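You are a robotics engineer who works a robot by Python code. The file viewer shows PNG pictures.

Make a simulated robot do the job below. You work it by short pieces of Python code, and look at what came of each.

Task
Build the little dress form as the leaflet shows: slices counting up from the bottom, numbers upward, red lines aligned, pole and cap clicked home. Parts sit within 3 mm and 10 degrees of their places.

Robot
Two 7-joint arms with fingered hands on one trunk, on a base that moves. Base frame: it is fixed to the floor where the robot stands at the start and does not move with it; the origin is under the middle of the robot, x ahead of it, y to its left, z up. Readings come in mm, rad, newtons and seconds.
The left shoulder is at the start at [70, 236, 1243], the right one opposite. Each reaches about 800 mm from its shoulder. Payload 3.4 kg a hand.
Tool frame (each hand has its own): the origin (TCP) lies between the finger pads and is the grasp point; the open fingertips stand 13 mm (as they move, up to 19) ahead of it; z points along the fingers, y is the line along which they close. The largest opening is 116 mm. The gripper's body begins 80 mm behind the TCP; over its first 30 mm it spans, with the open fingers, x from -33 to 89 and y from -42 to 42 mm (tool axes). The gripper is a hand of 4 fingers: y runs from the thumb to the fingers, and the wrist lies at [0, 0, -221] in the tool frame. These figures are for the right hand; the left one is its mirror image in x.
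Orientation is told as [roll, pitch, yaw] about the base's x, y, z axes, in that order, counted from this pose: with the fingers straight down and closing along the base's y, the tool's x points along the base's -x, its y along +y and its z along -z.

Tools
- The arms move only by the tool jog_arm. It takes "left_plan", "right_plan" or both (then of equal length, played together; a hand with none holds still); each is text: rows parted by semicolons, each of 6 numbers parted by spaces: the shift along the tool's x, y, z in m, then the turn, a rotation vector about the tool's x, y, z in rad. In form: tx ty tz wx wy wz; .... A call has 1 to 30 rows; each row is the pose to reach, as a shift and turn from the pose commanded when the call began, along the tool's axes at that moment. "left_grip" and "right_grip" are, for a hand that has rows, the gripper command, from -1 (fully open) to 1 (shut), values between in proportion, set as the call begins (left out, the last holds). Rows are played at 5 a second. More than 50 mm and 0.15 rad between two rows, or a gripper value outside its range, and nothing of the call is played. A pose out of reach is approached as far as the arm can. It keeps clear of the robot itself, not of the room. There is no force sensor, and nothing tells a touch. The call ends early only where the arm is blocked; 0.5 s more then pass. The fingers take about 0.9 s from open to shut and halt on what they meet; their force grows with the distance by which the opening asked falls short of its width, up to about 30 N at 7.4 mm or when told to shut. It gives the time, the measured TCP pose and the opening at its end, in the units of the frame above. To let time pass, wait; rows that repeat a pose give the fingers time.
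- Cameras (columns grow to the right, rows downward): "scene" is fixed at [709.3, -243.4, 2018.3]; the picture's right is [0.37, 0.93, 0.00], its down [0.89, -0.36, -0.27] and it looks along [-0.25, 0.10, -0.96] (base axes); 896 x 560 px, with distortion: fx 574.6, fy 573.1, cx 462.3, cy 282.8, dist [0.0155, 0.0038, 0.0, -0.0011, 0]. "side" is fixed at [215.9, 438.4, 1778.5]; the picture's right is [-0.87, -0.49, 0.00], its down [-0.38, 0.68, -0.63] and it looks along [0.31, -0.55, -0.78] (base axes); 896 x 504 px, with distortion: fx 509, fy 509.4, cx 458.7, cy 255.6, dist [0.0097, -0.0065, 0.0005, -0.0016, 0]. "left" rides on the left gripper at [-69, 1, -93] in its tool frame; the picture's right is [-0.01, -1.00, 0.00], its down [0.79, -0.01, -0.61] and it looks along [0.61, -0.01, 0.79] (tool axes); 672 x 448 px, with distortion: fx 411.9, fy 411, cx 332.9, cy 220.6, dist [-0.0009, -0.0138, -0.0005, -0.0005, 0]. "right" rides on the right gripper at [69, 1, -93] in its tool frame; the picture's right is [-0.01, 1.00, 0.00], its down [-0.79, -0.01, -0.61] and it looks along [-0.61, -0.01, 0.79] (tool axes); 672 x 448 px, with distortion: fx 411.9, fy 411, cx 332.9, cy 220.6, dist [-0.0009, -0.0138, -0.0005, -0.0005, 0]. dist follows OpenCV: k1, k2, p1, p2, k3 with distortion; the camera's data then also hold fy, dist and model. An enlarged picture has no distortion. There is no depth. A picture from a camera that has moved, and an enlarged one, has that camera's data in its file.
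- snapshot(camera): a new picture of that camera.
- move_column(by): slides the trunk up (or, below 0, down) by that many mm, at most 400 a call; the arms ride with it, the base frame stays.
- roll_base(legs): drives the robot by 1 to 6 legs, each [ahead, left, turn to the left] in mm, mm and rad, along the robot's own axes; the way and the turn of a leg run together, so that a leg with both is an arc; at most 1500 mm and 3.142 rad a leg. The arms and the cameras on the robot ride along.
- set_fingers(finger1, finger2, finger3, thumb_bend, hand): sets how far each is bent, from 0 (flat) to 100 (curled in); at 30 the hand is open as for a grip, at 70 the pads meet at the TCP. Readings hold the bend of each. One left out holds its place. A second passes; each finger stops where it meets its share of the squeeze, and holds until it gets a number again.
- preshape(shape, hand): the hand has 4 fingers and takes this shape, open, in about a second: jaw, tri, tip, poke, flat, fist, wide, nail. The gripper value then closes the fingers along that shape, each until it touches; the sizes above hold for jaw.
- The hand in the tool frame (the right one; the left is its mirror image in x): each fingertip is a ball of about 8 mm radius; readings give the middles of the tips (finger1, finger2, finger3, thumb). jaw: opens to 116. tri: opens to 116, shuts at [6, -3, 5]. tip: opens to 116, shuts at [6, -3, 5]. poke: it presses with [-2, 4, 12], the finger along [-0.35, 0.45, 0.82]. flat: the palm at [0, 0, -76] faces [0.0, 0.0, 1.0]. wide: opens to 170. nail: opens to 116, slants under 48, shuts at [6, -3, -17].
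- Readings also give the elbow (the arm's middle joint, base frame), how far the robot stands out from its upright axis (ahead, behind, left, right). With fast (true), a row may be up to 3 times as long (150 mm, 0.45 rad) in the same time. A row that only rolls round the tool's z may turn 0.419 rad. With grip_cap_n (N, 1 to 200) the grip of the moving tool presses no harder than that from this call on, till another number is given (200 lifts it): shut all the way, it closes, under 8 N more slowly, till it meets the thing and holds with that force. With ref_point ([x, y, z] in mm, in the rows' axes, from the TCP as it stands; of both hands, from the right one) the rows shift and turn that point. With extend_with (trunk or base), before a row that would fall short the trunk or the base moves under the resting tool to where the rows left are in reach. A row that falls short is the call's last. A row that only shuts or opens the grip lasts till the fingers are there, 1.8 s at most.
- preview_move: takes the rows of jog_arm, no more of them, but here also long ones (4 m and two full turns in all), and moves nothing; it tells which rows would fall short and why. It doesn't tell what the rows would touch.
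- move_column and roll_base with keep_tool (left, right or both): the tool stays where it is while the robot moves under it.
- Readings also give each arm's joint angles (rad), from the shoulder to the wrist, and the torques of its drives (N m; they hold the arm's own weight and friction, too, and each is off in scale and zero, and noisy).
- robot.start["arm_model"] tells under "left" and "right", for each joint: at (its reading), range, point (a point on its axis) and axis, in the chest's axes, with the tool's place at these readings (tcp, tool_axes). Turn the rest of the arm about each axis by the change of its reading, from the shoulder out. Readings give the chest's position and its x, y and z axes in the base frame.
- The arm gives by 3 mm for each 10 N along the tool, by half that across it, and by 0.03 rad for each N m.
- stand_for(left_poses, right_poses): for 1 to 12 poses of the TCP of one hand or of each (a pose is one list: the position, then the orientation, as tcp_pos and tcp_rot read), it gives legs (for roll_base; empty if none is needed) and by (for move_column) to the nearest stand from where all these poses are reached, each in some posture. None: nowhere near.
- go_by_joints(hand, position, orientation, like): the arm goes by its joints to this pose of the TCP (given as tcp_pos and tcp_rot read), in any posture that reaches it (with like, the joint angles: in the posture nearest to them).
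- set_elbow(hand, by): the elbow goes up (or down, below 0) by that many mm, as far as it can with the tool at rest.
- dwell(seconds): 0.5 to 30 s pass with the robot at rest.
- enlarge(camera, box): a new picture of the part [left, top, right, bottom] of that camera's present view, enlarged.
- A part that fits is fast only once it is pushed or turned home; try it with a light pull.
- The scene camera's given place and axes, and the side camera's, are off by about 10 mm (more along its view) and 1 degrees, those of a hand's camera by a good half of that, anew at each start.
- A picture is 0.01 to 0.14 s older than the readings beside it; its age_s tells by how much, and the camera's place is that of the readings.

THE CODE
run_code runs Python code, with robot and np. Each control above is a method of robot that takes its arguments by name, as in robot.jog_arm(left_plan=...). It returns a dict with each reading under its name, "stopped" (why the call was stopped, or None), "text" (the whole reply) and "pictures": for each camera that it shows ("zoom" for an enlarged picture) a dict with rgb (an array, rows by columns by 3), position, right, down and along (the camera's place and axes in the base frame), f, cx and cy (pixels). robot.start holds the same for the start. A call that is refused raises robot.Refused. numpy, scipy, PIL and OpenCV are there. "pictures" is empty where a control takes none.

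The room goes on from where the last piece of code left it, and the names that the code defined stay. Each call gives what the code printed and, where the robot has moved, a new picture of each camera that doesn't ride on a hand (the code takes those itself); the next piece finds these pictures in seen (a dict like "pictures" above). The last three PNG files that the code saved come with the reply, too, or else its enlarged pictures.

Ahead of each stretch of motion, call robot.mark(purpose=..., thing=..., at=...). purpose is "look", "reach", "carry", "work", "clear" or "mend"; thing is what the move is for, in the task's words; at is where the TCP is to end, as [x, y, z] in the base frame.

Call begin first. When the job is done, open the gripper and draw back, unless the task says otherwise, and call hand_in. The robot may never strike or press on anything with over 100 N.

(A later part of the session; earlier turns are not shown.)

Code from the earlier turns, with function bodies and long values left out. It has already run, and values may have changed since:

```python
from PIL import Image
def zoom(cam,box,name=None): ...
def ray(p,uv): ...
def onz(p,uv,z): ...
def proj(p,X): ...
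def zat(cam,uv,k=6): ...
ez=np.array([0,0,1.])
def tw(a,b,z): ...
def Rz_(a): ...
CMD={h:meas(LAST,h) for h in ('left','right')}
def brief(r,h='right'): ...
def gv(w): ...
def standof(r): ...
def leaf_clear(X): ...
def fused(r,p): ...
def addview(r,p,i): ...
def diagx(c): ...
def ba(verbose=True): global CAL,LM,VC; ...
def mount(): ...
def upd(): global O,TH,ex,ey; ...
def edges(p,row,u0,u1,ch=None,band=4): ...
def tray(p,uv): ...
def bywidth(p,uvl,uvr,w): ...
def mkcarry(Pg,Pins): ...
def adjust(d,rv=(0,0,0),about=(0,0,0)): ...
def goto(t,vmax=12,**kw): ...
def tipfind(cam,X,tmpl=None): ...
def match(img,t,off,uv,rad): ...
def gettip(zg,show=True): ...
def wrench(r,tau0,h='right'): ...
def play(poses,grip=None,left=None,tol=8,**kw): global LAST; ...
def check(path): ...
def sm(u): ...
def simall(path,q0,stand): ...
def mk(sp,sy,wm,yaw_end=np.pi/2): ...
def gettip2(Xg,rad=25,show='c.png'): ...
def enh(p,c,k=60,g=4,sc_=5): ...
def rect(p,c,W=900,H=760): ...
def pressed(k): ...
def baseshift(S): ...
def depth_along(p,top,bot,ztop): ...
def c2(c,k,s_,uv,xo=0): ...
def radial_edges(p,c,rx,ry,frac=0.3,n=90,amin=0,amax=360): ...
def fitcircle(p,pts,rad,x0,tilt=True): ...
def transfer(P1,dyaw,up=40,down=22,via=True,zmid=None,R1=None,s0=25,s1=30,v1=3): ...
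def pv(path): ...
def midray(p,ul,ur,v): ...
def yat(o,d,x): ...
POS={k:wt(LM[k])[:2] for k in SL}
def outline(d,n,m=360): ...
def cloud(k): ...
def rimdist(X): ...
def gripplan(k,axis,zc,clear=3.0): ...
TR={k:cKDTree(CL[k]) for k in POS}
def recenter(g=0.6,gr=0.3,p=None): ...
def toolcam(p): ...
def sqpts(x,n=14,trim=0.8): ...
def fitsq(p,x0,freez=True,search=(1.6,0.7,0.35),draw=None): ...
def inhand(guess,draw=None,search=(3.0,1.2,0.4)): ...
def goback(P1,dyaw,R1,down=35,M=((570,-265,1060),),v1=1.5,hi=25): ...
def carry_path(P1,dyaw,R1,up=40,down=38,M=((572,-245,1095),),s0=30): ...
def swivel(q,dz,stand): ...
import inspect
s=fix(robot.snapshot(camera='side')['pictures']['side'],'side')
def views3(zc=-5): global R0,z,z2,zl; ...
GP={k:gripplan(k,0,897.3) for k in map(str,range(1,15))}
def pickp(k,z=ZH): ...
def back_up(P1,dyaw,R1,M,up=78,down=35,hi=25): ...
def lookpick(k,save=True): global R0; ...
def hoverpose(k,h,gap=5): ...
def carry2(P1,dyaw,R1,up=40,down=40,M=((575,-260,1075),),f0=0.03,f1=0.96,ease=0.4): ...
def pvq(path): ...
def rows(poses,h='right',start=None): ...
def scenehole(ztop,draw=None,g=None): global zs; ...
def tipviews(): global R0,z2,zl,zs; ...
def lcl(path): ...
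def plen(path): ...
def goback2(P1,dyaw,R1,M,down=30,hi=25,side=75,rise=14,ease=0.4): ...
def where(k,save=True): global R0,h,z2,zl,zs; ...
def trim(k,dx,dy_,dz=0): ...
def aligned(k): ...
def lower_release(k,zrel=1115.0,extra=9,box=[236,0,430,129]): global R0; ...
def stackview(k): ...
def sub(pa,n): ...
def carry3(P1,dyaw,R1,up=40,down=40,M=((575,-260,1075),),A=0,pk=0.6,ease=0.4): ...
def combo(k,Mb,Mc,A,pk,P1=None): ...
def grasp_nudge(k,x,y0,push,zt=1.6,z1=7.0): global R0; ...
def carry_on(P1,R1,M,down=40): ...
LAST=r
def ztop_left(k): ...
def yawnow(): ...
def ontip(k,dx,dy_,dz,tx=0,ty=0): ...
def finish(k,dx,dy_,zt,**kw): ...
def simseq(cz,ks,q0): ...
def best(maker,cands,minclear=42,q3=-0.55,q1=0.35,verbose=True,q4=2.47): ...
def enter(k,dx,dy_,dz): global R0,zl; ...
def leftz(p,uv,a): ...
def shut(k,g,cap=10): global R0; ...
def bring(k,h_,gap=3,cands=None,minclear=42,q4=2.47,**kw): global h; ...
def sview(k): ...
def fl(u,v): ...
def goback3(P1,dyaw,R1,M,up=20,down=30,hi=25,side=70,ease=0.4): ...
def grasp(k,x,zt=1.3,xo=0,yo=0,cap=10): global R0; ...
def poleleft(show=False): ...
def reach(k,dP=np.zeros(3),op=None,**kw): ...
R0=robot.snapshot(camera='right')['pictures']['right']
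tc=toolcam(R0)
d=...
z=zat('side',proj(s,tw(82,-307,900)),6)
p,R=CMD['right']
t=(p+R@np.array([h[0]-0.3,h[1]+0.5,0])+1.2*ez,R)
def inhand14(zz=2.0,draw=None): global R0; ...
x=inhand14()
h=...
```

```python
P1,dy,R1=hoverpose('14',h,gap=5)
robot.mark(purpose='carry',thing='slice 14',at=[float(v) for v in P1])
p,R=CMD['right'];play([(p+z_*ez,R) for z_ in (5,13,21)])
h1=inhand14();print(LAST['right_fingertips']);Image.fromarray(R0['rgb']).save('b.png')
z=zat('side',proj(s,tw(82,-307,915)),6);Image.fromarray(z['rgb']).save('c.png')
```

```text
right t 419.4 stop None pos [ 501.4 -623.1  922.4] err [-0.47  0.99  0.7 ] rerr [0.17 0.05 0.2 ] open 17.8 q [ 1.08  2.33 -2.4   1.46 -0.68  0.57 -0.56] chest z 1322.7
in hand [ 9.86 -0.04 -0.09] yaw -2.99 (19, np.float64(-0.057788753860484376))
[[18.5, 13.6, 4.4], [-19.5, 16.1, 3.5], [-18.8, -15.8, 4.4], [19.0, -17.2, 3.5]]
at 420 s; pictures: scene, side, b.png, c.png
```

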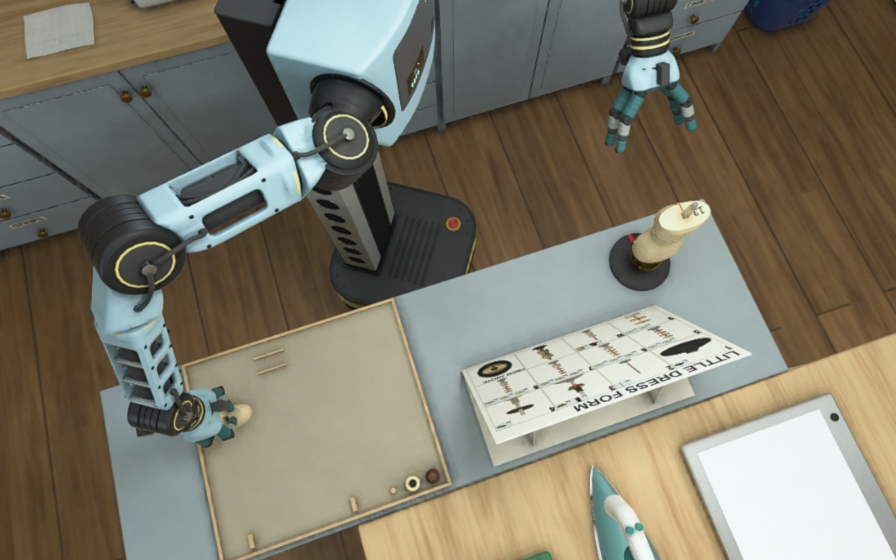

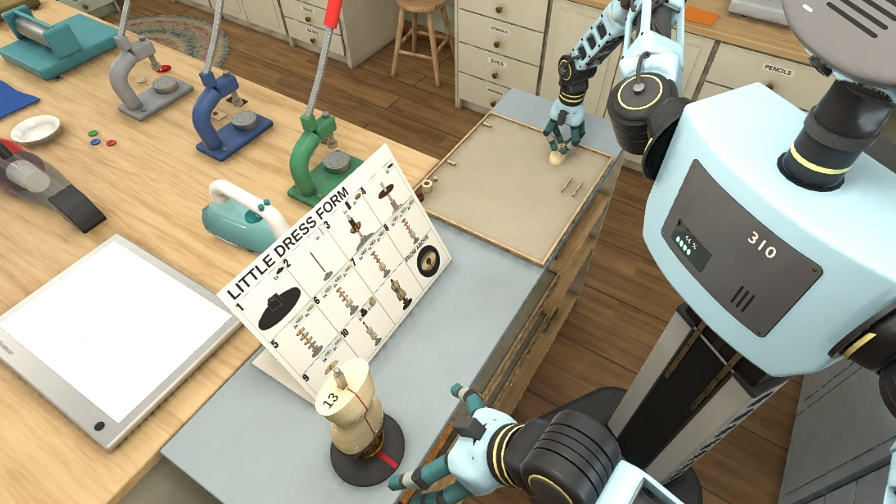

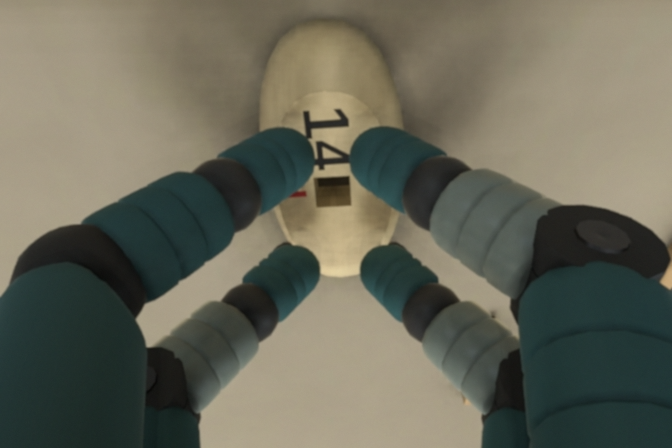

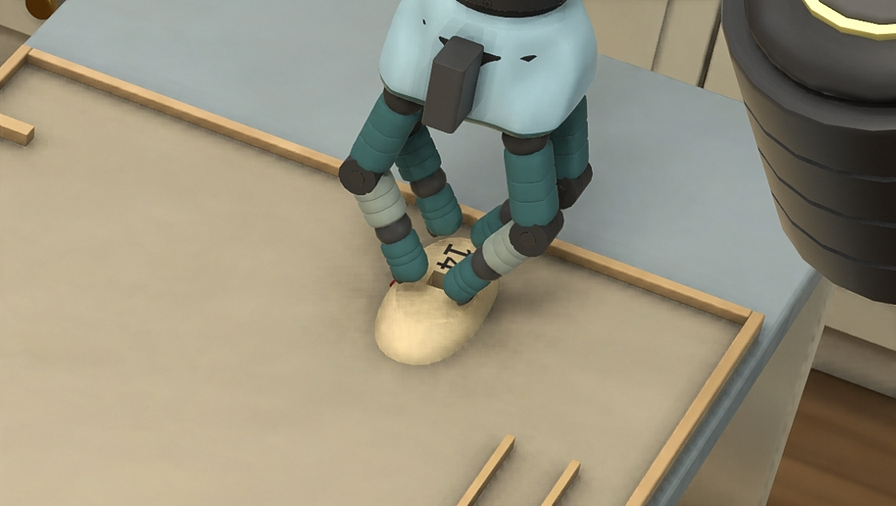

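```python
z=zoom('side',[540,132,580,172]);Image.fromarray(z['rgb']).save('a.png')
z=zoom('right',[230,0,440,290]);Image.fromarray(z['rgb']).save('b.png')
z=zoom('scene',[198,392,262,440]);Image.fromarray(z['rgb']).save('c.png')
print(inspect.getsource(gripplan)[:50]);print(TR['14'].data.shape);D=TR['14'].data-np.r_[POS['14'],0]
for zz in np.unique(D[:,2].round(1)): 
    m=np.abs(D[:,2]-zz)<0.06;print(zz,D[m,0].max().round(1),D[m,0].min().round(1),D[m,1].max().round(1))
```

```text
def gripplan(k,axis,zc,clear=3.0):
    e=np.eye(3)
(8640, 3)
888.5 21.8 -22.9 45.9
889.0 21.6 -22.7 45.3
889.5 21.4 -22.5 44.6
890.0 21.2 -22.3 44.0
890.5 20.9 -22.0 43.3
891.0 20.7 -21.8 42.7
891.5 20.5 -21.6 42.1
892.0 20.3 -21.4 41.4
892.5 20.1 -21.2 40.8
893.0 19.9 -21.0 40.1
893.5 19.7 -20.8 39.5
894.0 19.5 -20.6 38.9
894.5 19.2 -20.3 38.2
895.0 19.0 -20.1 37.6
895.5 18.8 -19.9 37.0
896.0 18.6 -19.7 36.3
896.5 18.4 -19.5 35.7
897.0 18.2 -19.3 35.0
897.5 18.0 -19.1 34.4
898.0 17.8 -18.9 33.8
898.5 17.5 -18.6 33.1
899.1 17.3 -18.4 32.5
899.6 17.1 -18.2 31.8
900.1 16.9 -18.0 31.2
at 420 s; pictures: a.png, b.png, c.png
```

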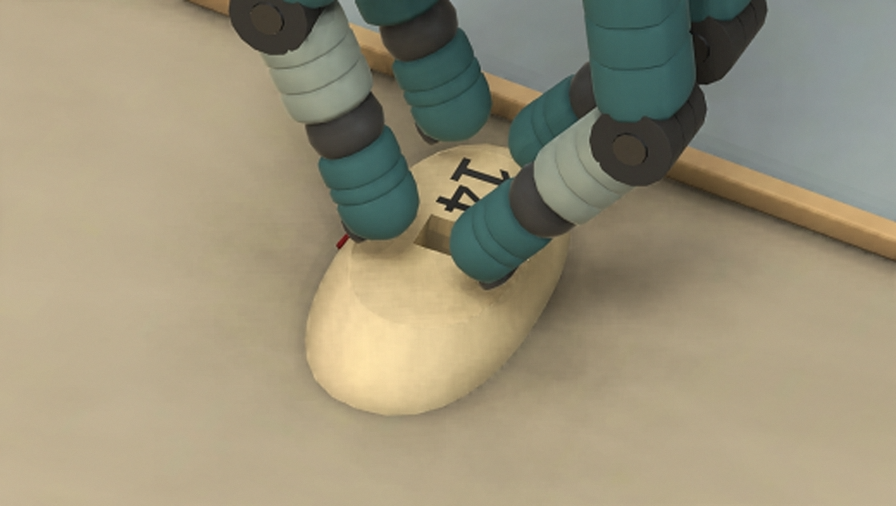

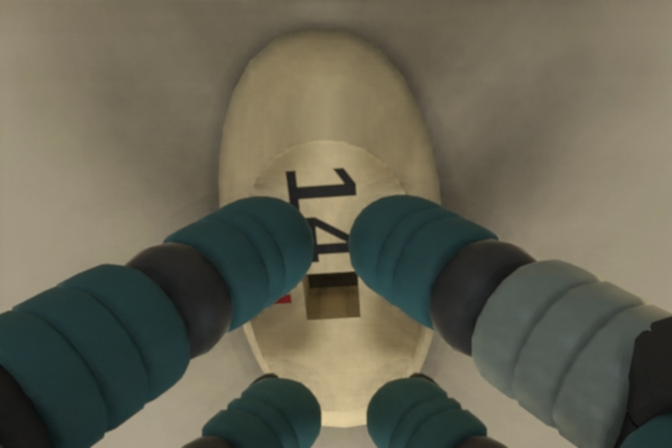

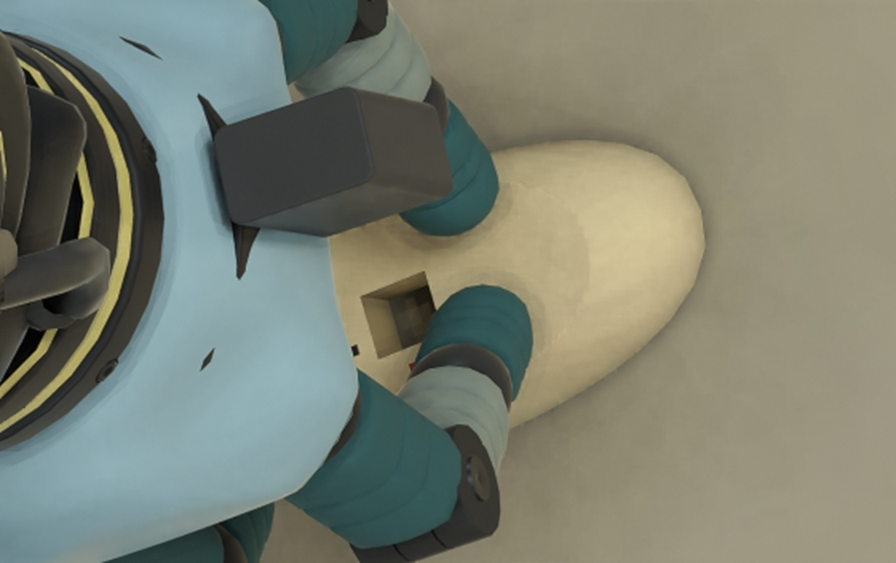

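```python
p,R=CMD['right'];t=(p-5*ez,R@Rz_(np.radians(-3)))
robot.mark(purpose='mend',thing='slice 14',at=[float(v) for v in p-20.5*ez])
play([(p-1*ez,R@Rz_(np.radians(-1))),(p-3*ez,R@Rz_(np.radians(-2))),(p-4.5*ez,t[1]),t],grip=gv(44),grip_cap_n=10)
x=inhand14(18.0);print(LAST['right_fingertips']);Image.fromarray(R0['rgb']).save('b.png')
assert LAST['right_opening']>41.5
p,R=CMD['right'];want=np.array([0,-0.5,2.2]);t=(p+R@(x[:3]-want),R@Rz_(x[3]*0.7))
play([(t[0]+9*ez,t[1]),(t[0]+2.5*ez,t[1]),t])
x=inhand14(2.2);print(LAST['right_fingertips']);Image.fromarray(R0['rgb']).save('b.png')
```

```text
right t 420.9 stop None pos [ 502.4 -622.7  916. ] err [ 0.53  1.39 -0.7 ] rerr [ 0.06  0.11 -0.17] open 44.0 q [ 1.1   2.33 -2.42  1.45 -0.69  0.57 -0.6 ] chest z 1322.7
in hand [-2.12 -1.46 17.27] yaw -1.08 (56, np.float64(-0.006575974667856322))
[[18.2, 30.2, 5.3], [-18.5, 30.9, 4.6], [-18.6, -29.7, 5.2], [19.3, -30.2, 4.4]]
right t 422.1 stop None pos [ 501.8 -619.3  901.8] err [-1.02  2.66  0.17] rerr [ 0.   -0.11  0.11] open 44.0 q [ 1.15  2.3  -2.46  1.44 -0.7   0.54 -0.61] chest z 1322.7
in hand [ 1.64 -1.37  2.18] yaw -0.07 (56, np.float64(-0.00462426643645139))
[[18.2, 30.2, 5.3], [-18.5, 30.9, 4.6], [-18.6, -29.7, 5.2], [19.3, -30.2, 4.4]]
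at 422 s; pictures: scene, side, b.png
```

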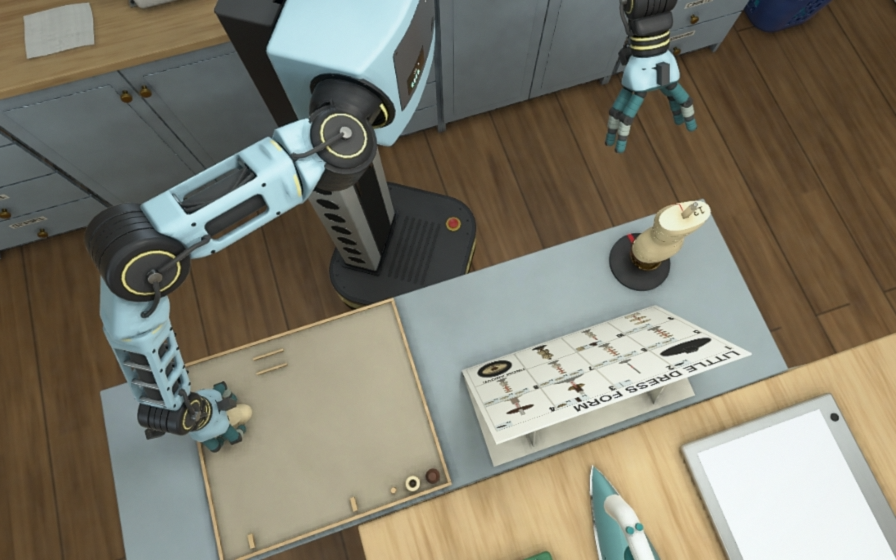

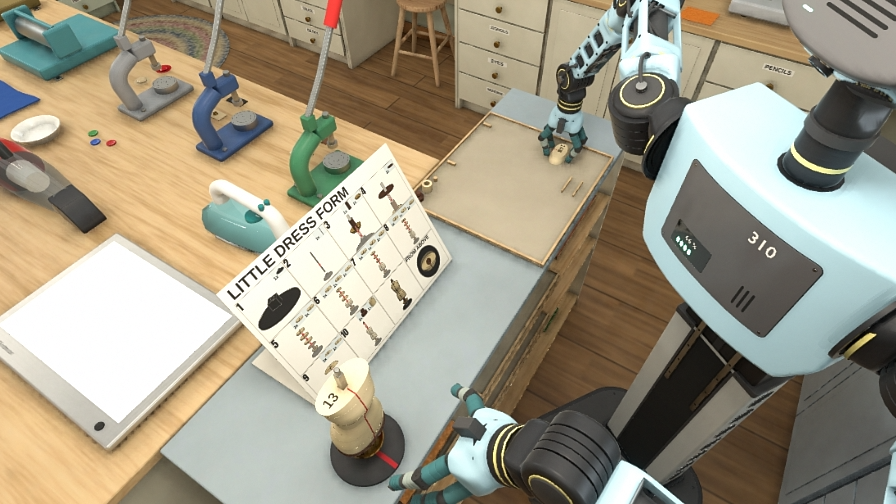

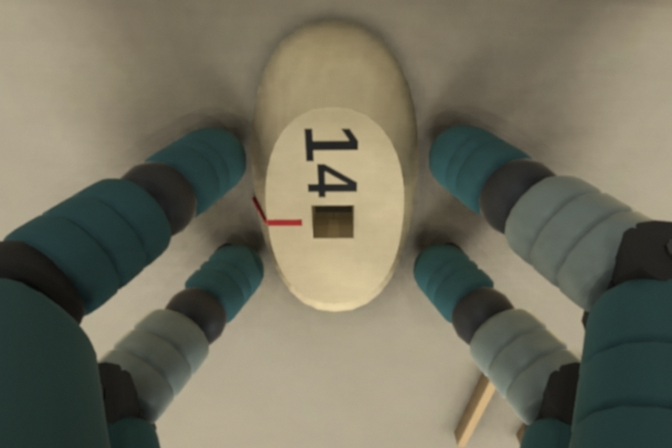

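```python
p,R=CMD['right'];t=(p+R@np.array([1.1,-0.6,0]),R)
robot.mark(purpose='reach',thing='slice 14',at=[float(v) for v in t[0]])
play([t]*4,grip=1,grip_cap_n=8)
h=inhand14(2.2);print(LAST['right_fingertips']);A_=R0['rgb'].copy()
robot.mark(purpose='carry',thing='slice 14',at=[float(v) for v in hoverpose('14',h,gap=5)[0]])
play([(t[0]+z_*ez,R) for z_ in (0.7,1.8,3.3,5)])
h1=inhand14(3.0);print(LAST['right_fingertips']);Image.fromarray(np.hstack([A_[:,150:520],R0['rgb'][:,150:520]])).save('b.png')
```

```text
right t 423.0 stop None pos [ 502.1 -619.6  902.3] err [-1.34  3.45  0.67] rerr [ 0.   -0.11  0.11] open 32.2 q [ 1.15  2.3  -2.46  1.43 -0.69  0.55 -0.61] chest z 1322.7
in hand [ 0.81 -0.45  2.8 ] yaw -0.08 (56, np.float64(-0.003294269569055677))
[[19.4, 23.6, 5.5], [-18.8, 23.9, 5.1], [-19.2, -24.9, 4.8], [19.5, -24.7, 4.3]]
right t 424.4 stop None pos [ 504.2 -621.4  908.4] err [0.76 1.65 1.77] rerr [ 0.   -0.17  0.11] open 27.8 q [ 1.13  2.31 -2.45  1.43 -0.69  0.56 -0.61] chest z 1323.0
in hand [ 2.98 -0.59  8.07] yaw -0.52 (56, np.float64(-0.0046392600949264635))
[[19.1, 18.5, 2.9], [-19.0, 18.4, 2.1], [-19.1, -17.6, 2.3], [18.9, -19.2, 4.0]]
at 424 s; pictures: scene, side, b.png
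```

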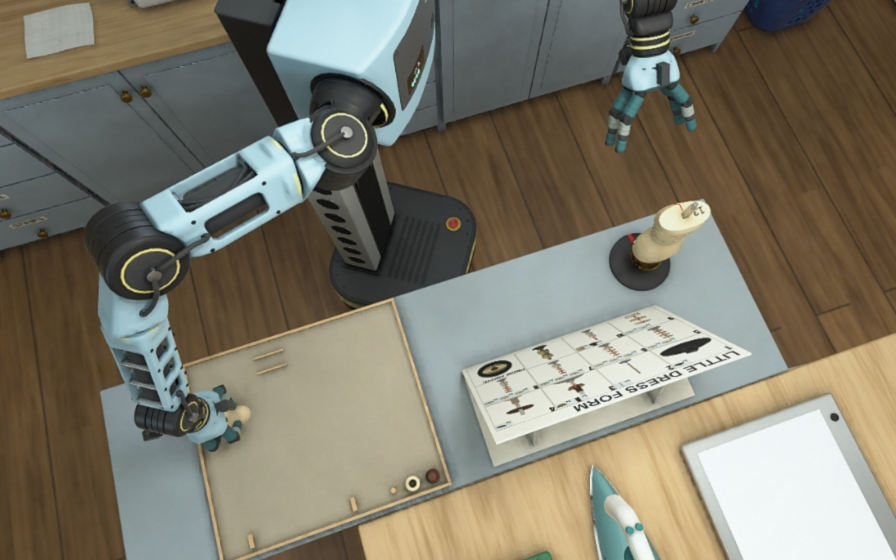

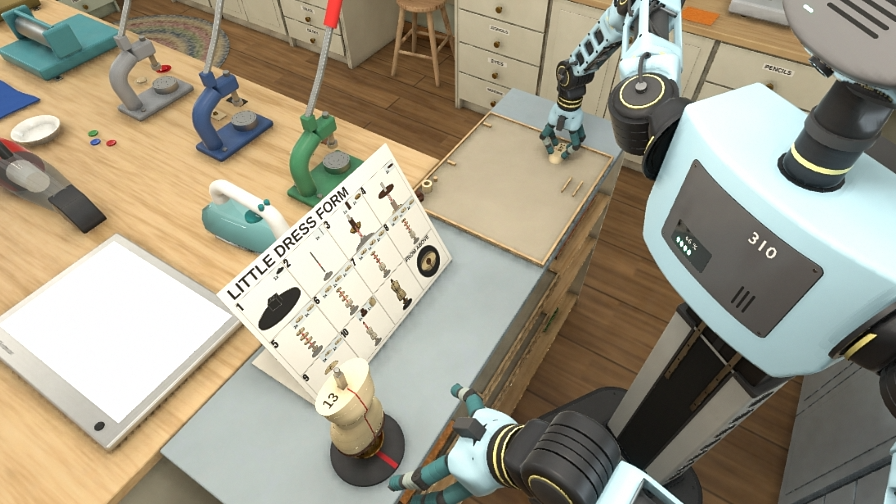

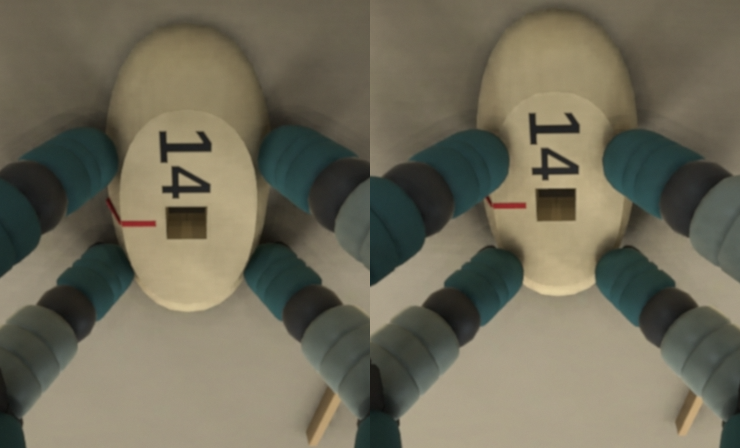

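```python
Rprev=R0;hprev=h1.copy()
p,R=CMD['right'];want=np.array([20.0,-0.5,2.0]);t=(p+R@(h1[:3]-want),R@Rz_(h1[3]))
robot.mark(purpose='mend',thing='slice 14',at=[float(v) for v in t[0]])
d=t[0]-p;dh=np.r_[d[:2],0]
play([(p+0.5*ez,R),(p+0.5*ez,R),(p+dh*0.35,t[1]),(p+dh*0.8-1.0*ez,t[1]),(t[0]+2.5*ez,t[1]),t],grip=gv(54),grip_cap_n=6)
def inhand14(zz=2.0,x0=0,show=None):
    global R0
    R0=robot.snapshot(camera='right')['pictures']['right'];tc=toolcam(R0)
    z=toolcam(zat('right',np.round(proj(tc,np.array([x0,-0.5,zz]))).astype(int),4.5));best_=None
    for gx in x0+np.arange(-4,4.1,1.0):
      for gy in (-1.7,-0.5,0.7):
        try: x,n,e=fitsq(z,np.array([gx,gy,zz,0]),search=(1.2,0.7,0.35))
        except Exception: continue
        if best_ is None or (n,-e)>best_[0]: best_=((n,-e),x)
    x=best_[1];print('in hand',x[:3],'yaw',round(np.degrees(x[3]),2),best_[0][0],round(-best_[0][1],3));return x
x=inhand14(2.0,20);print(LAST['right_fingertips'],LAST['right_bend']);Image.fromarray(R0['rgb']).save('b.png')
z=zoom('side',[540,132,580,172]);Image.fromarray(z['rgb']).save('a.png')
```

```text
right t 427.0 stop None pos [ 503.7 -604.   901.5] err [0.46 2.04 0.94] rerr [-0.11 -0.12  0.04] open 53.9 q [ 1.1   2.29 -2.44  1.49 -0.7   0.5  -0.57] chest z 1323.1
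in hand [19.55 -0.27  1.75] yaw -0.14 56 0.003
[[19.7, 35.5, 4.3], [-19.9, 34.0, 5.3], [-19.6, -34.3, 4.5], [19.2, -34.8, 5.3]] [51.0, 52.0, 51.0, 51.0]
at 427 s; pictures: scene, side, b.png, a.png
```

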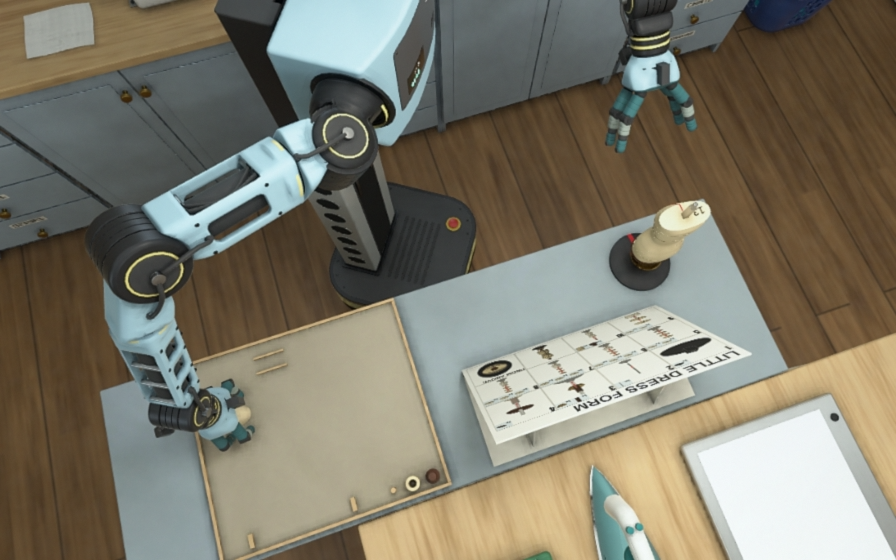

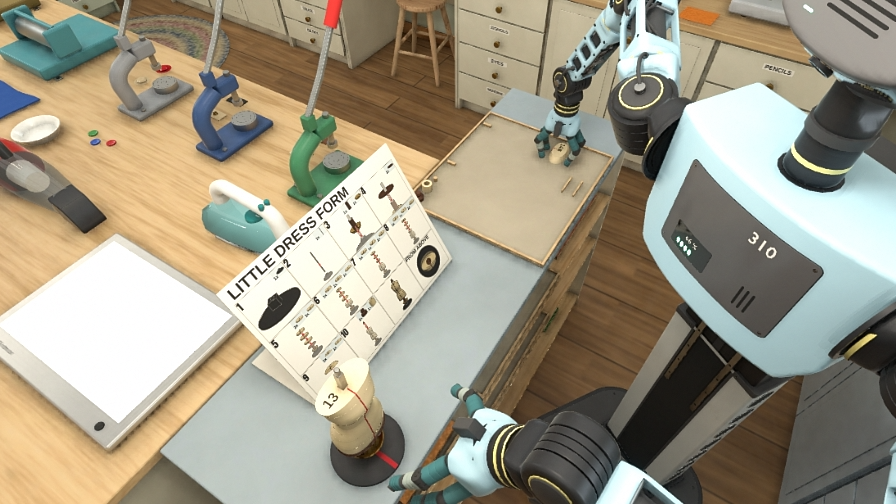

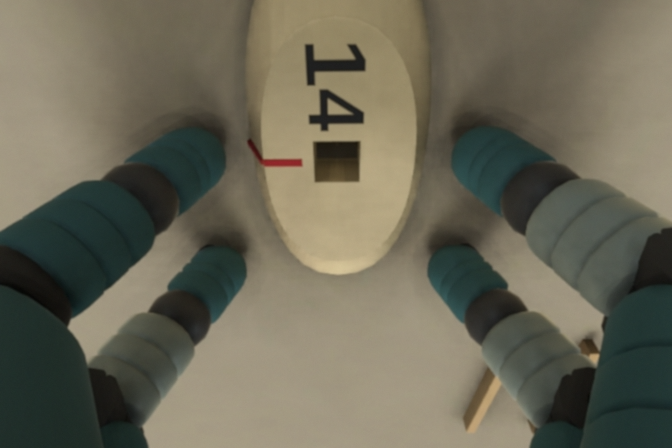

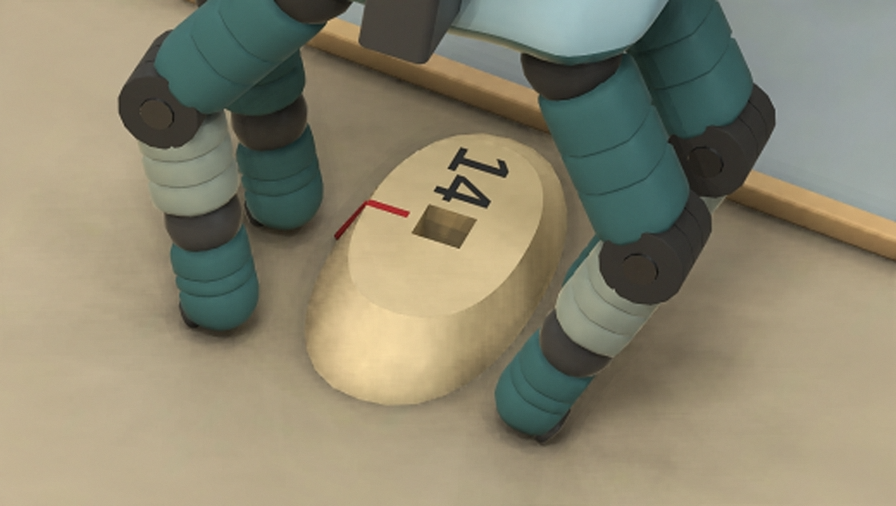

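```python
from scipy.spatial import cKDTree
tc=toolcam(R0)
for v in (274,259):
    o=tc['position'];d_=ray(tc,(339,v))[0]
    print(v,[(zz,round(x[0]-(o+d_*(x[2]+12.3-zz-o[2])/d_[2])[0],1)) for zz in (12.3,10,8,6,4,2,0)])
def dome(bulge,n=2.3):
    P=[]
    for z_ in np.linspace(0,12.3,40):
        u=z_/12.3;w_=45.9-14.7*u+4*bulge*u*(1-u);f=21.8-4.9*u;b=22.9-4.9*u;a=np.linspace(0,2*np.pi,400)
        cx=np.sign(np.cos(a))*np.abs(np.cos(a))**(2/n);sy=np.sign(np.sin(a))*np.abs(np.sin(a))**(2/n)
        P.append(np.c_[x[0]+w_*cx,x[1]+np.where(sy>0,b,f)*sy,np.full(400,x[2]+12.3-z_)])
    return cKDTree(np.vstack(P))
for bulge in (0,2,3):
    T=dome(bulge);print(bulge,[(y_,round(T.query([-19.5,y_,4.7])[0]-8,1)) for y_ in (22,20,18,16,14,12,10)],'pinch',round(T.query([19.3,27.5,4.7])[0]-8,1))
```

```text
274 [(12.3, np.float64(36.2)), (10, np.float64(38.4)), (8, np.float64(40.4)), (6, np.float64(42.3)), (4, np.float64(44.3)), (2, np.float64(46.2)), (0, np.float64(48.2))]
259 [(12.3, np.float64(30.4)), (10, np.float64(32.5)), (8, np.float64(34.3)), (6, np.float64(36.1)), (4, np.float64(37.9)), (2, np.float64(39.7)), (0, np.float64(41.5))]
0 [(22, 3.2), (20, 1.9), (18, 0.7), (16, -0.5), (14, -1.6), (12, -2.6), (10, -3.4)] pinch -0.0
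2 [(22, 2.7), (20, 1.3), (18, -0.1), (16, -1.4), (14, -2.5), (12, -3.6), (10, -4.4)] pinch -0.0
3 [(22, 2.4), (20, 0.9), (18, -0.5), (16, -1.8), (14, -3.0), (12, -4.0), (10, -4.9)] pinch -0.0
at 427 s; pictures: none, as the robot has not moved
```

```python
robot.mark(purpose='reach',thing='slice 14',at=[float(v) for v in CMD['right'][0]])
r=robot.set_fingers(finger1=64,finger2=60.5,finger3=60.5,thumb_bend=64,hand='right');LAST=r;brief(r)
h=inhand14(2.0,19.5);print(LAST['right_fingertips'],LAST['right_bend']);Image.fromarray(R0['rgb']).save('b.png')
z=zoom('side',[540,132,580,172]);Image.fromarray(z['rgb']).save('a.png')
```

```text
right t 428.4 stop None pos [ 503.5 -604.2  901.8] err [0.26 1.84 1.24] rerr [-0.23 -0.01  0.04] open 48.0 q [ 1.1   2.29 -2.44  1.49 -0.7   0.5  -0.57] chest z 1323.0
in hand [19.42 -0.53  2.06] yaw -0.21 56 0.007
[[19.2, 32.5, 4.6], [-18.9, 31.2, 5.4], [-18.4, -25.7, 4.3], [18.1, -29.7, 5.9]] [53.0, 54.0, 58.0, 55.0]
at 428 s; pictures: scene, side, b.png, a.png
```

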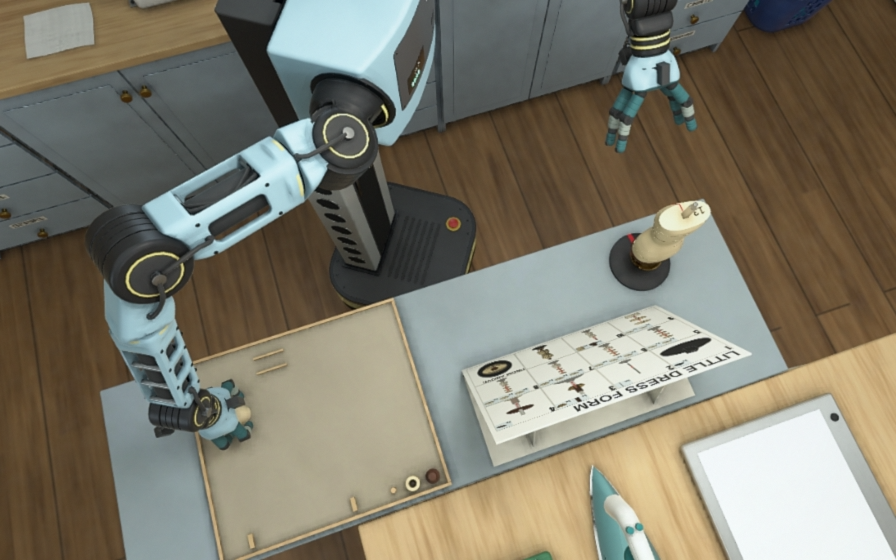

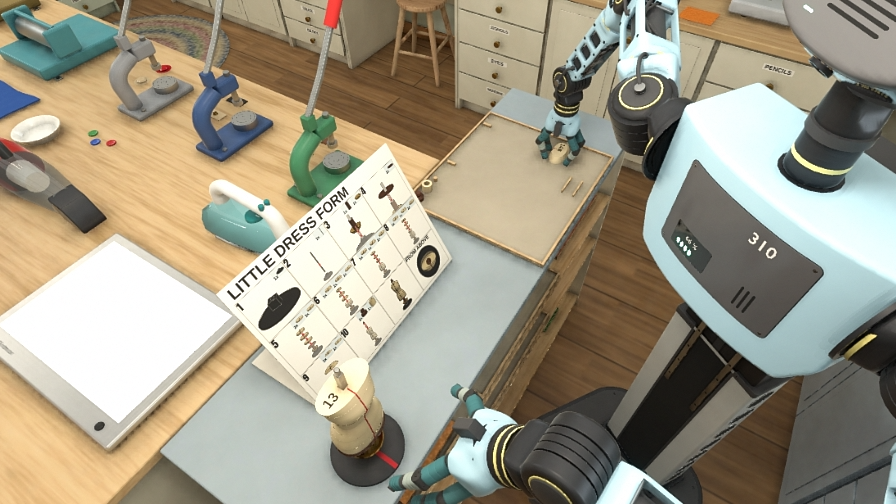

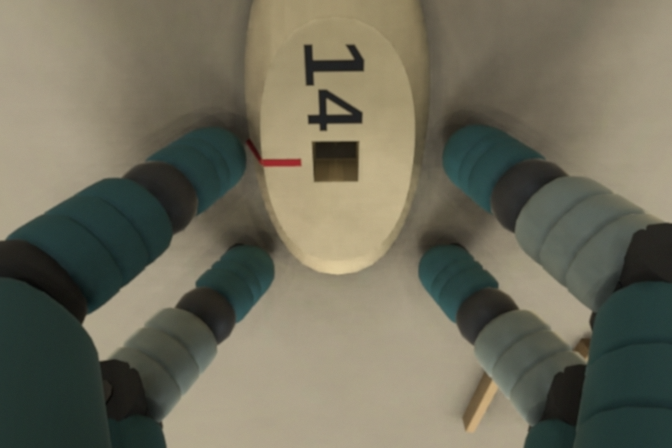

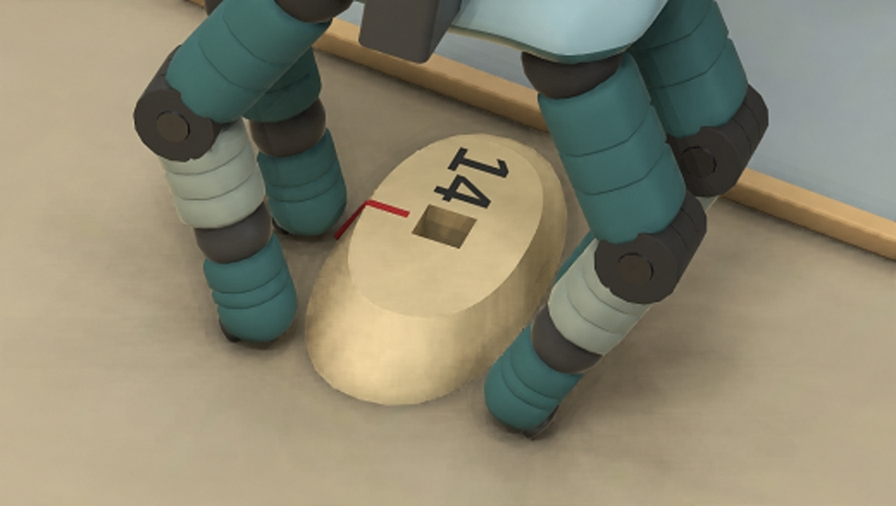

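```python
p,R=CMD['right'];t=(p+1.2*ez,R)
robot.mark(purpose='reach',thing='slice 14',at=[float(v) for v in t[0]])
play([t,t]);print(LAST['right_fingertips'],LAST['right_bend'])
if min(LAST['right_bend'][0],LAST['right_bend'][3])<56:
    r=robot.set_fingers(finger1=64,finger2=60.5,finger3=60.5,thumb_bend=64,hand='right');LAST=r;brief(r)
h=inhand14(2.8,19.5);print(LAST['right_fingertips'],LAST['right_bend']);Image.fromarray(R0['rgb']).save('b.png')
z=zoom('side',[540,132,580,172]);Image.fromarray(z['rgb']).save('a.png')
```

```text
right t 429.5 stop None pos [ 503.5 -603.7  902. ] err [0.26 2.34 0.24] rerr [-0.11 -0.    0.04] open 43.8 q [ 1.09  2.29 -2.44  1.5  -0.7   0.5  -0.57] chest z 1323.0
[[18.8, 31.2, 5.0], [-18.9, 31.2, 5.4], [-19.2, -21.5, 4.7], [19.1, -27.2, 5.3]] [53.0, 54.0, 60.0, 57.0]
right t 430.6 stop None pos [ 503.1 -604.7  903. ] err [-0.14  1.34  1.24] rerr [-0.11 -0.12  0.04] open 38.7 q [ 1.09  2.29 -2.44  1.5  -0.7   0.5  -0.57] chest z 1323.0
in hand [19.93  2.86  2.69] yaw -0.45 31 0.004
[[19.1, 30.8, 5.7], [-18.4, 24.3, 5.2], [-19.2, -21.5, 4.7], [18.7, -22.8, 5.2]] [55.0, 59.0, 60.0, 60.0]
at 431 s; pictures: scene, side, b.png, a.png
```

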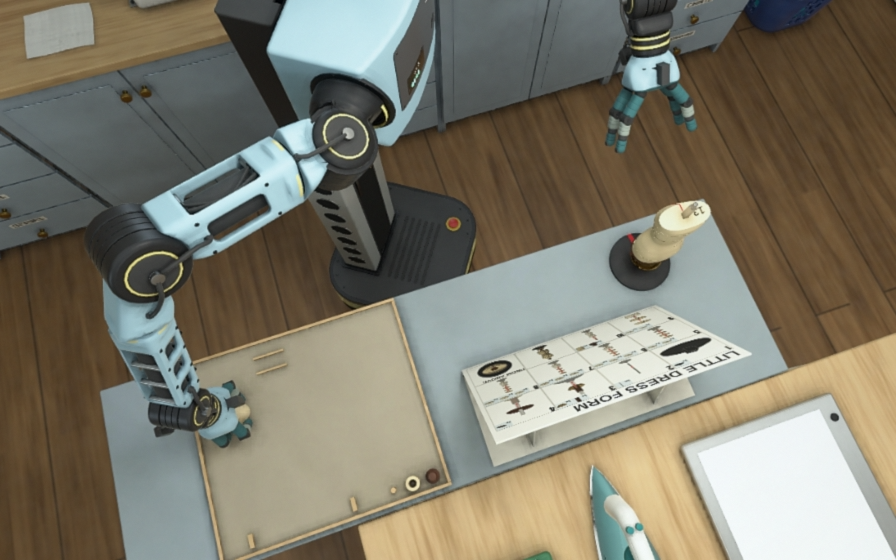

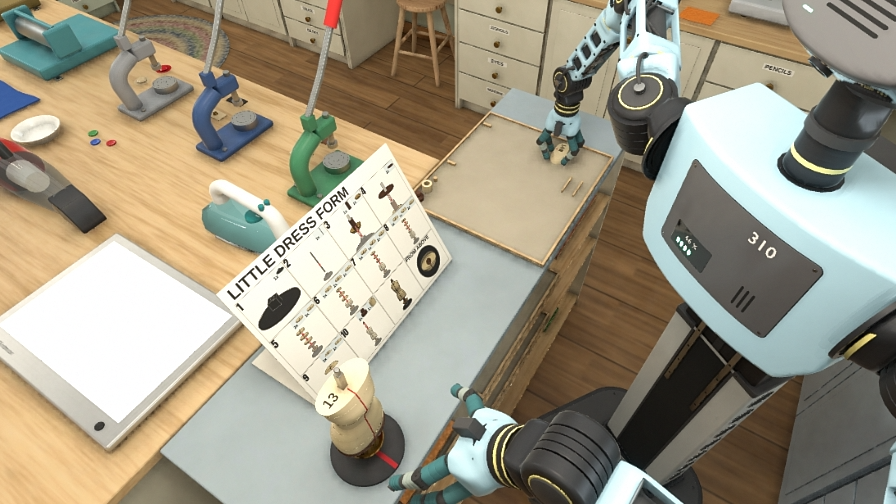

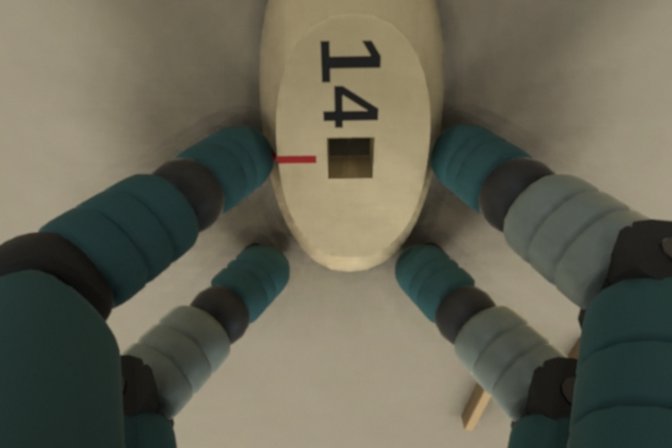

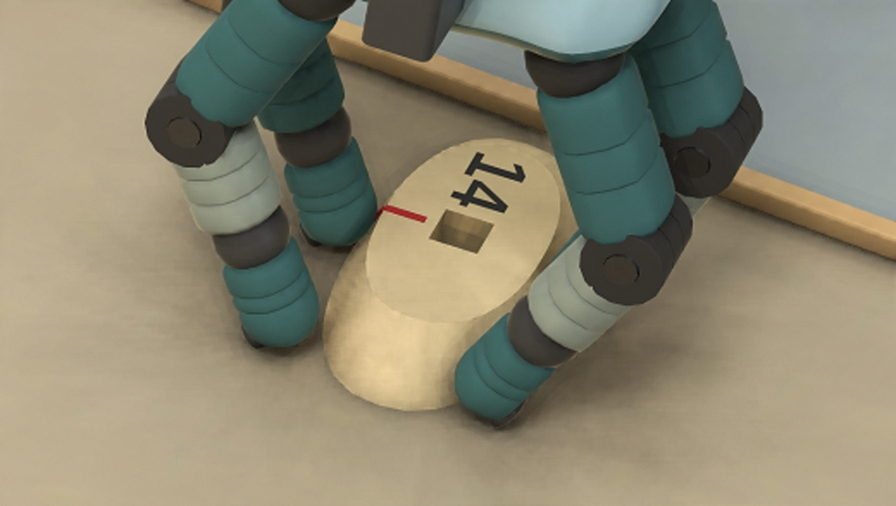

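```python
def inhand14(zz=2.0,x0=0,y0=-0.5):
    global R0
    R0=robot.snapshot(camera='right')['pictures']['right'];tc=toolcam(R0)
    z=toolcam(zat('right',np.round(proj(tc,np.array([x0,y0,zz]))).astype(int),4.5));best_=None
    for gx in x0+np.arange(-5,5.1,1.0):
      for gy in y0+np.array([-2.4,-1.2,0,1.2,2.4]):
        try: x,n,e=fitsq(z,np.array([gx,gy,zz,0]),search=(1.2,0.7,0.35))
        except Exception: continue
        if best_ is None or (n,-e)>best_[0]: best_=((n,-e),x)
    x=best_[1];print('in hand',x[:3],'yaw',round(np.degrees(x[3]),2),best_[0][0],round(-best_[0][1],3));return x
h=inhand14(2.8,19.5,3.0);A_=R0['rgb'].copy()
p,R=CMD['right']
robot.mark(purpose='carry',thing='slice 14',at=[float(v) for v in hoverpose('14',h,gap=5)[0]])
play([(p+z_*ez,R) for z_ in (0.6,1.4,2.6,4.2,6)])
h1=inhand14(4.0,19.5,2.5);print(LAST['right_fingertips'],LAST['right_bend']);Image.fromarray(np.hstack([A_[:,150:520],R0['rgb'][:,150:520]])).save('b.png')
z=zoom('side',[540,132,580,172]);Image.fromarray(z['rgb']).save('a.png')
```

```text
in hand [19.92  2.95  2.72] yaw -0.46 56 0.004
right t 432.2 stop None pos [ 502.5 -605.4  907.4] err [-0.74  0.64 -0.36] rerr [-0.    0.    0.04] open 33.9 q [ 1.07  2.3  -2.42  1.51 -0.7   0.51 -0.57] chest z 1323.6
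in hand [19.87  3.25  7.79] yaw -0.33 56 0.003
[[19.6, 28.5, 5.8], [-18.6, 23.1, 4.9], [-19.2, -21.5, 4.7], [18.9, -20.4, 5.4]] [56.0, 60.0, 60.0, 63.0]
at 432 s; pictures: scene, side, b.png, a.png
```

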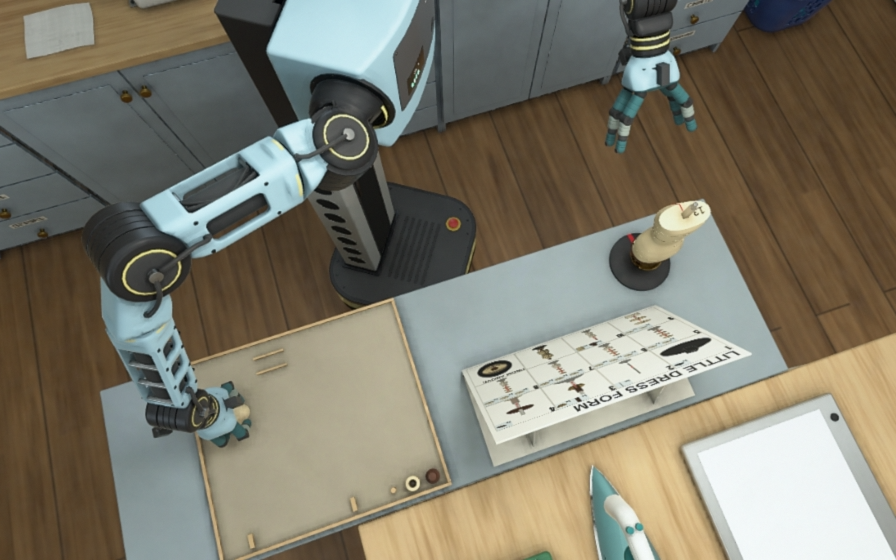

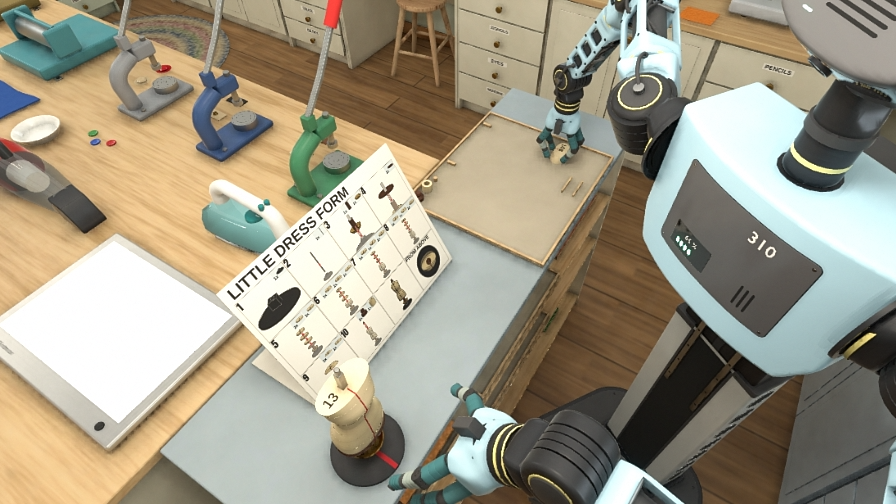

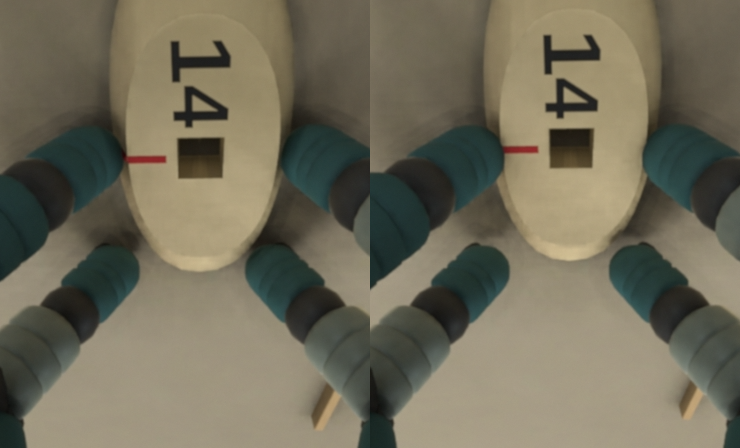

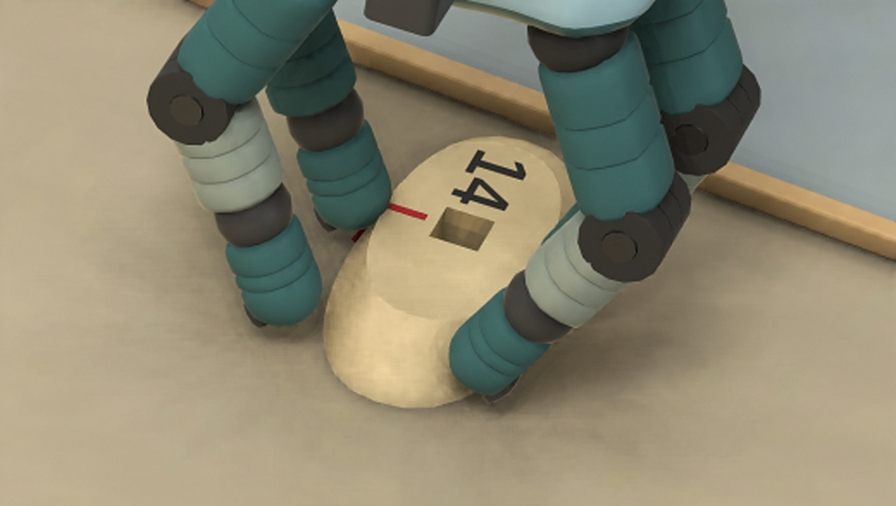

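```python
p,R=CMD['right'];want=np.array([19.6,-0.5,2.6]);t=(p+R@(h1[:3]-want),R@Rz_(h1[3]))
robot.mark(purpose='mend',thing='slice 14',at=[float(v) for v in t[0]])
d=t[0]-p;dh=np.r_[d[:2],0]
play([(p+dh*0.3,R),(p+dh,t[1]),(t[0]+2.0*ez,t[1]),t],grip=gv(45),grip_cap_n=20)
x=inhand14(2.6,19.6,-0.5);print(LAST['right_fingertips'],LAST['right_bend'])
```

```text
right t 433.6 stop None pos [ 499.5 -603.9  902.2] err [ 0.    2.51 -0.37] rerr [-0.06  0.06 -0.23] open 45.0 q [ 1.09  2.3  -2.44  1.51 -0.7   0.49 -0.58] chest z 1323.6
in hand [20.11  0.67  3.03] yaw -0.26 56 0.003
[[18.5, 31.1, 5.1], [-18.6, 30.0, 5.3], [-19.1, -29.4, 4.9], [19.7, -30.5, 4.7]] [54.0, 55.0, 55.0, 55.0]
at 434 s; pictures: scene, side, 1131_zoom.png
```

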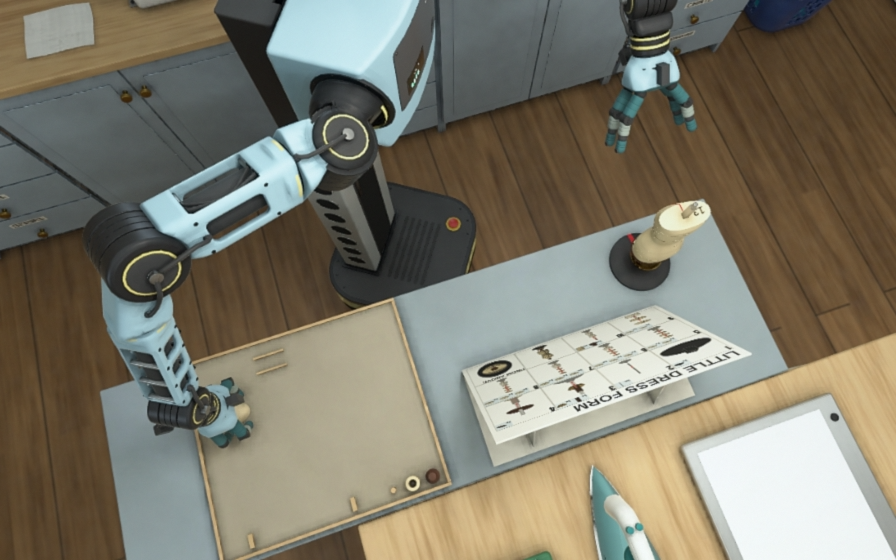

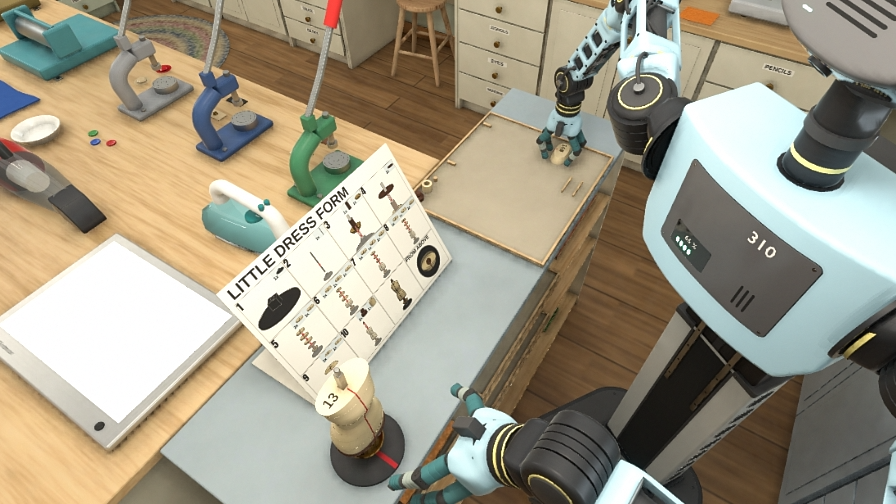

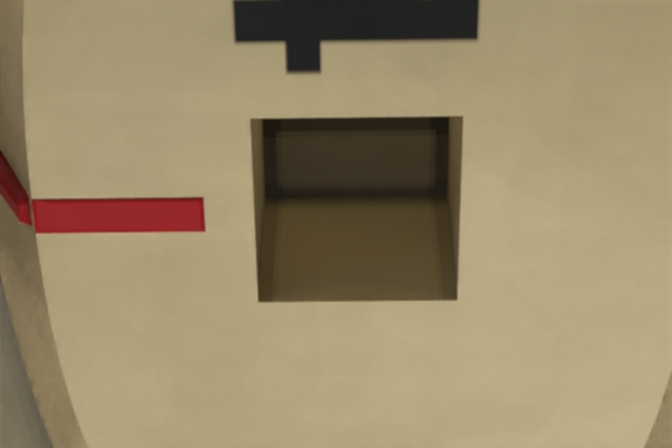

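```python
robot.mark(purpose='reach',thing='slice 14',at=[float(v) for v in CMD['right'][0]])
r=robot.set_fingers(finger1=66,finger2=59.5,finger3=60.3,thumb_bend=66,hand='right');LAST=r;brief(r)
h=inhand14(3.0,20,0.5);print(LAST['right_fingertips'],LAST['right_bend']);A_=R0['rgb'].copy();za=zoom('side',[540,132,580,172])
p,R=CMD['right']
robot.mark(purpose='carry',thing='slice 14',at=[float(v) for v in hoverpose('14',h,gap=5)[0]])
play([(p+z_*ez,R) for z_ in (0.6,1.6,3.2,5)])
h1=inhand14(4.0,20,0.5);print(LAST['right_fingertips'],LAST['right_bend']);Image.fromarray(np.hstack([A_[:,150:520],R0['rgb'][:,150:520]])).save('b.png')
z=zoom('side',[540,132,580,172]);Image.fromarray(np.hstack([za['rgb'][:,180:680],z['rgb'][:,180:680]])).save('a.png')
```

```text
right t 434.8 stop None pos [ 500.6 -605.   903.9] err [1.1  1.41 1.33] rerr [-0.18  0.22 -0.28] open 32.9 q [ 1.08  2.29 -2.44  1.51 -0.7   0.5  -0.57] chest z 1322.9
in hand [ 8.34 -0.96 18.5 ] yaw -0.24 17 0.007
[[18.9, 37.1, 7.1], [-18.7, 24.8, 4.8], [-19.0, -21.7, 5.5], [19.7, -11.4, 2.8]] [50.0, 58.0, 60.0, 67.0]
right t 435.9 stop None pos [ 499.1 -605.3  906.2] err [-0.4   1.11 -1.37] rerr [ 0.11  0.06 -0.23] open 32.6 q [ 1.07  2.3  -2.43  1.51 -0.7   0.5  -0.58] chest z 1321.8
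in hand [14.55  1.1   5.77] yaw -2.02 16 0.011
[[18.7, 39.1, 6.0], [-18.7, 24.8, 4.8], [-19.0, -21.7, 5.5], [18.6, -9.0, 2.9]] [49.0, 58.0, 60.0, 67.0]
at 436 s; pictures: scene, side, b.png, a.png
```

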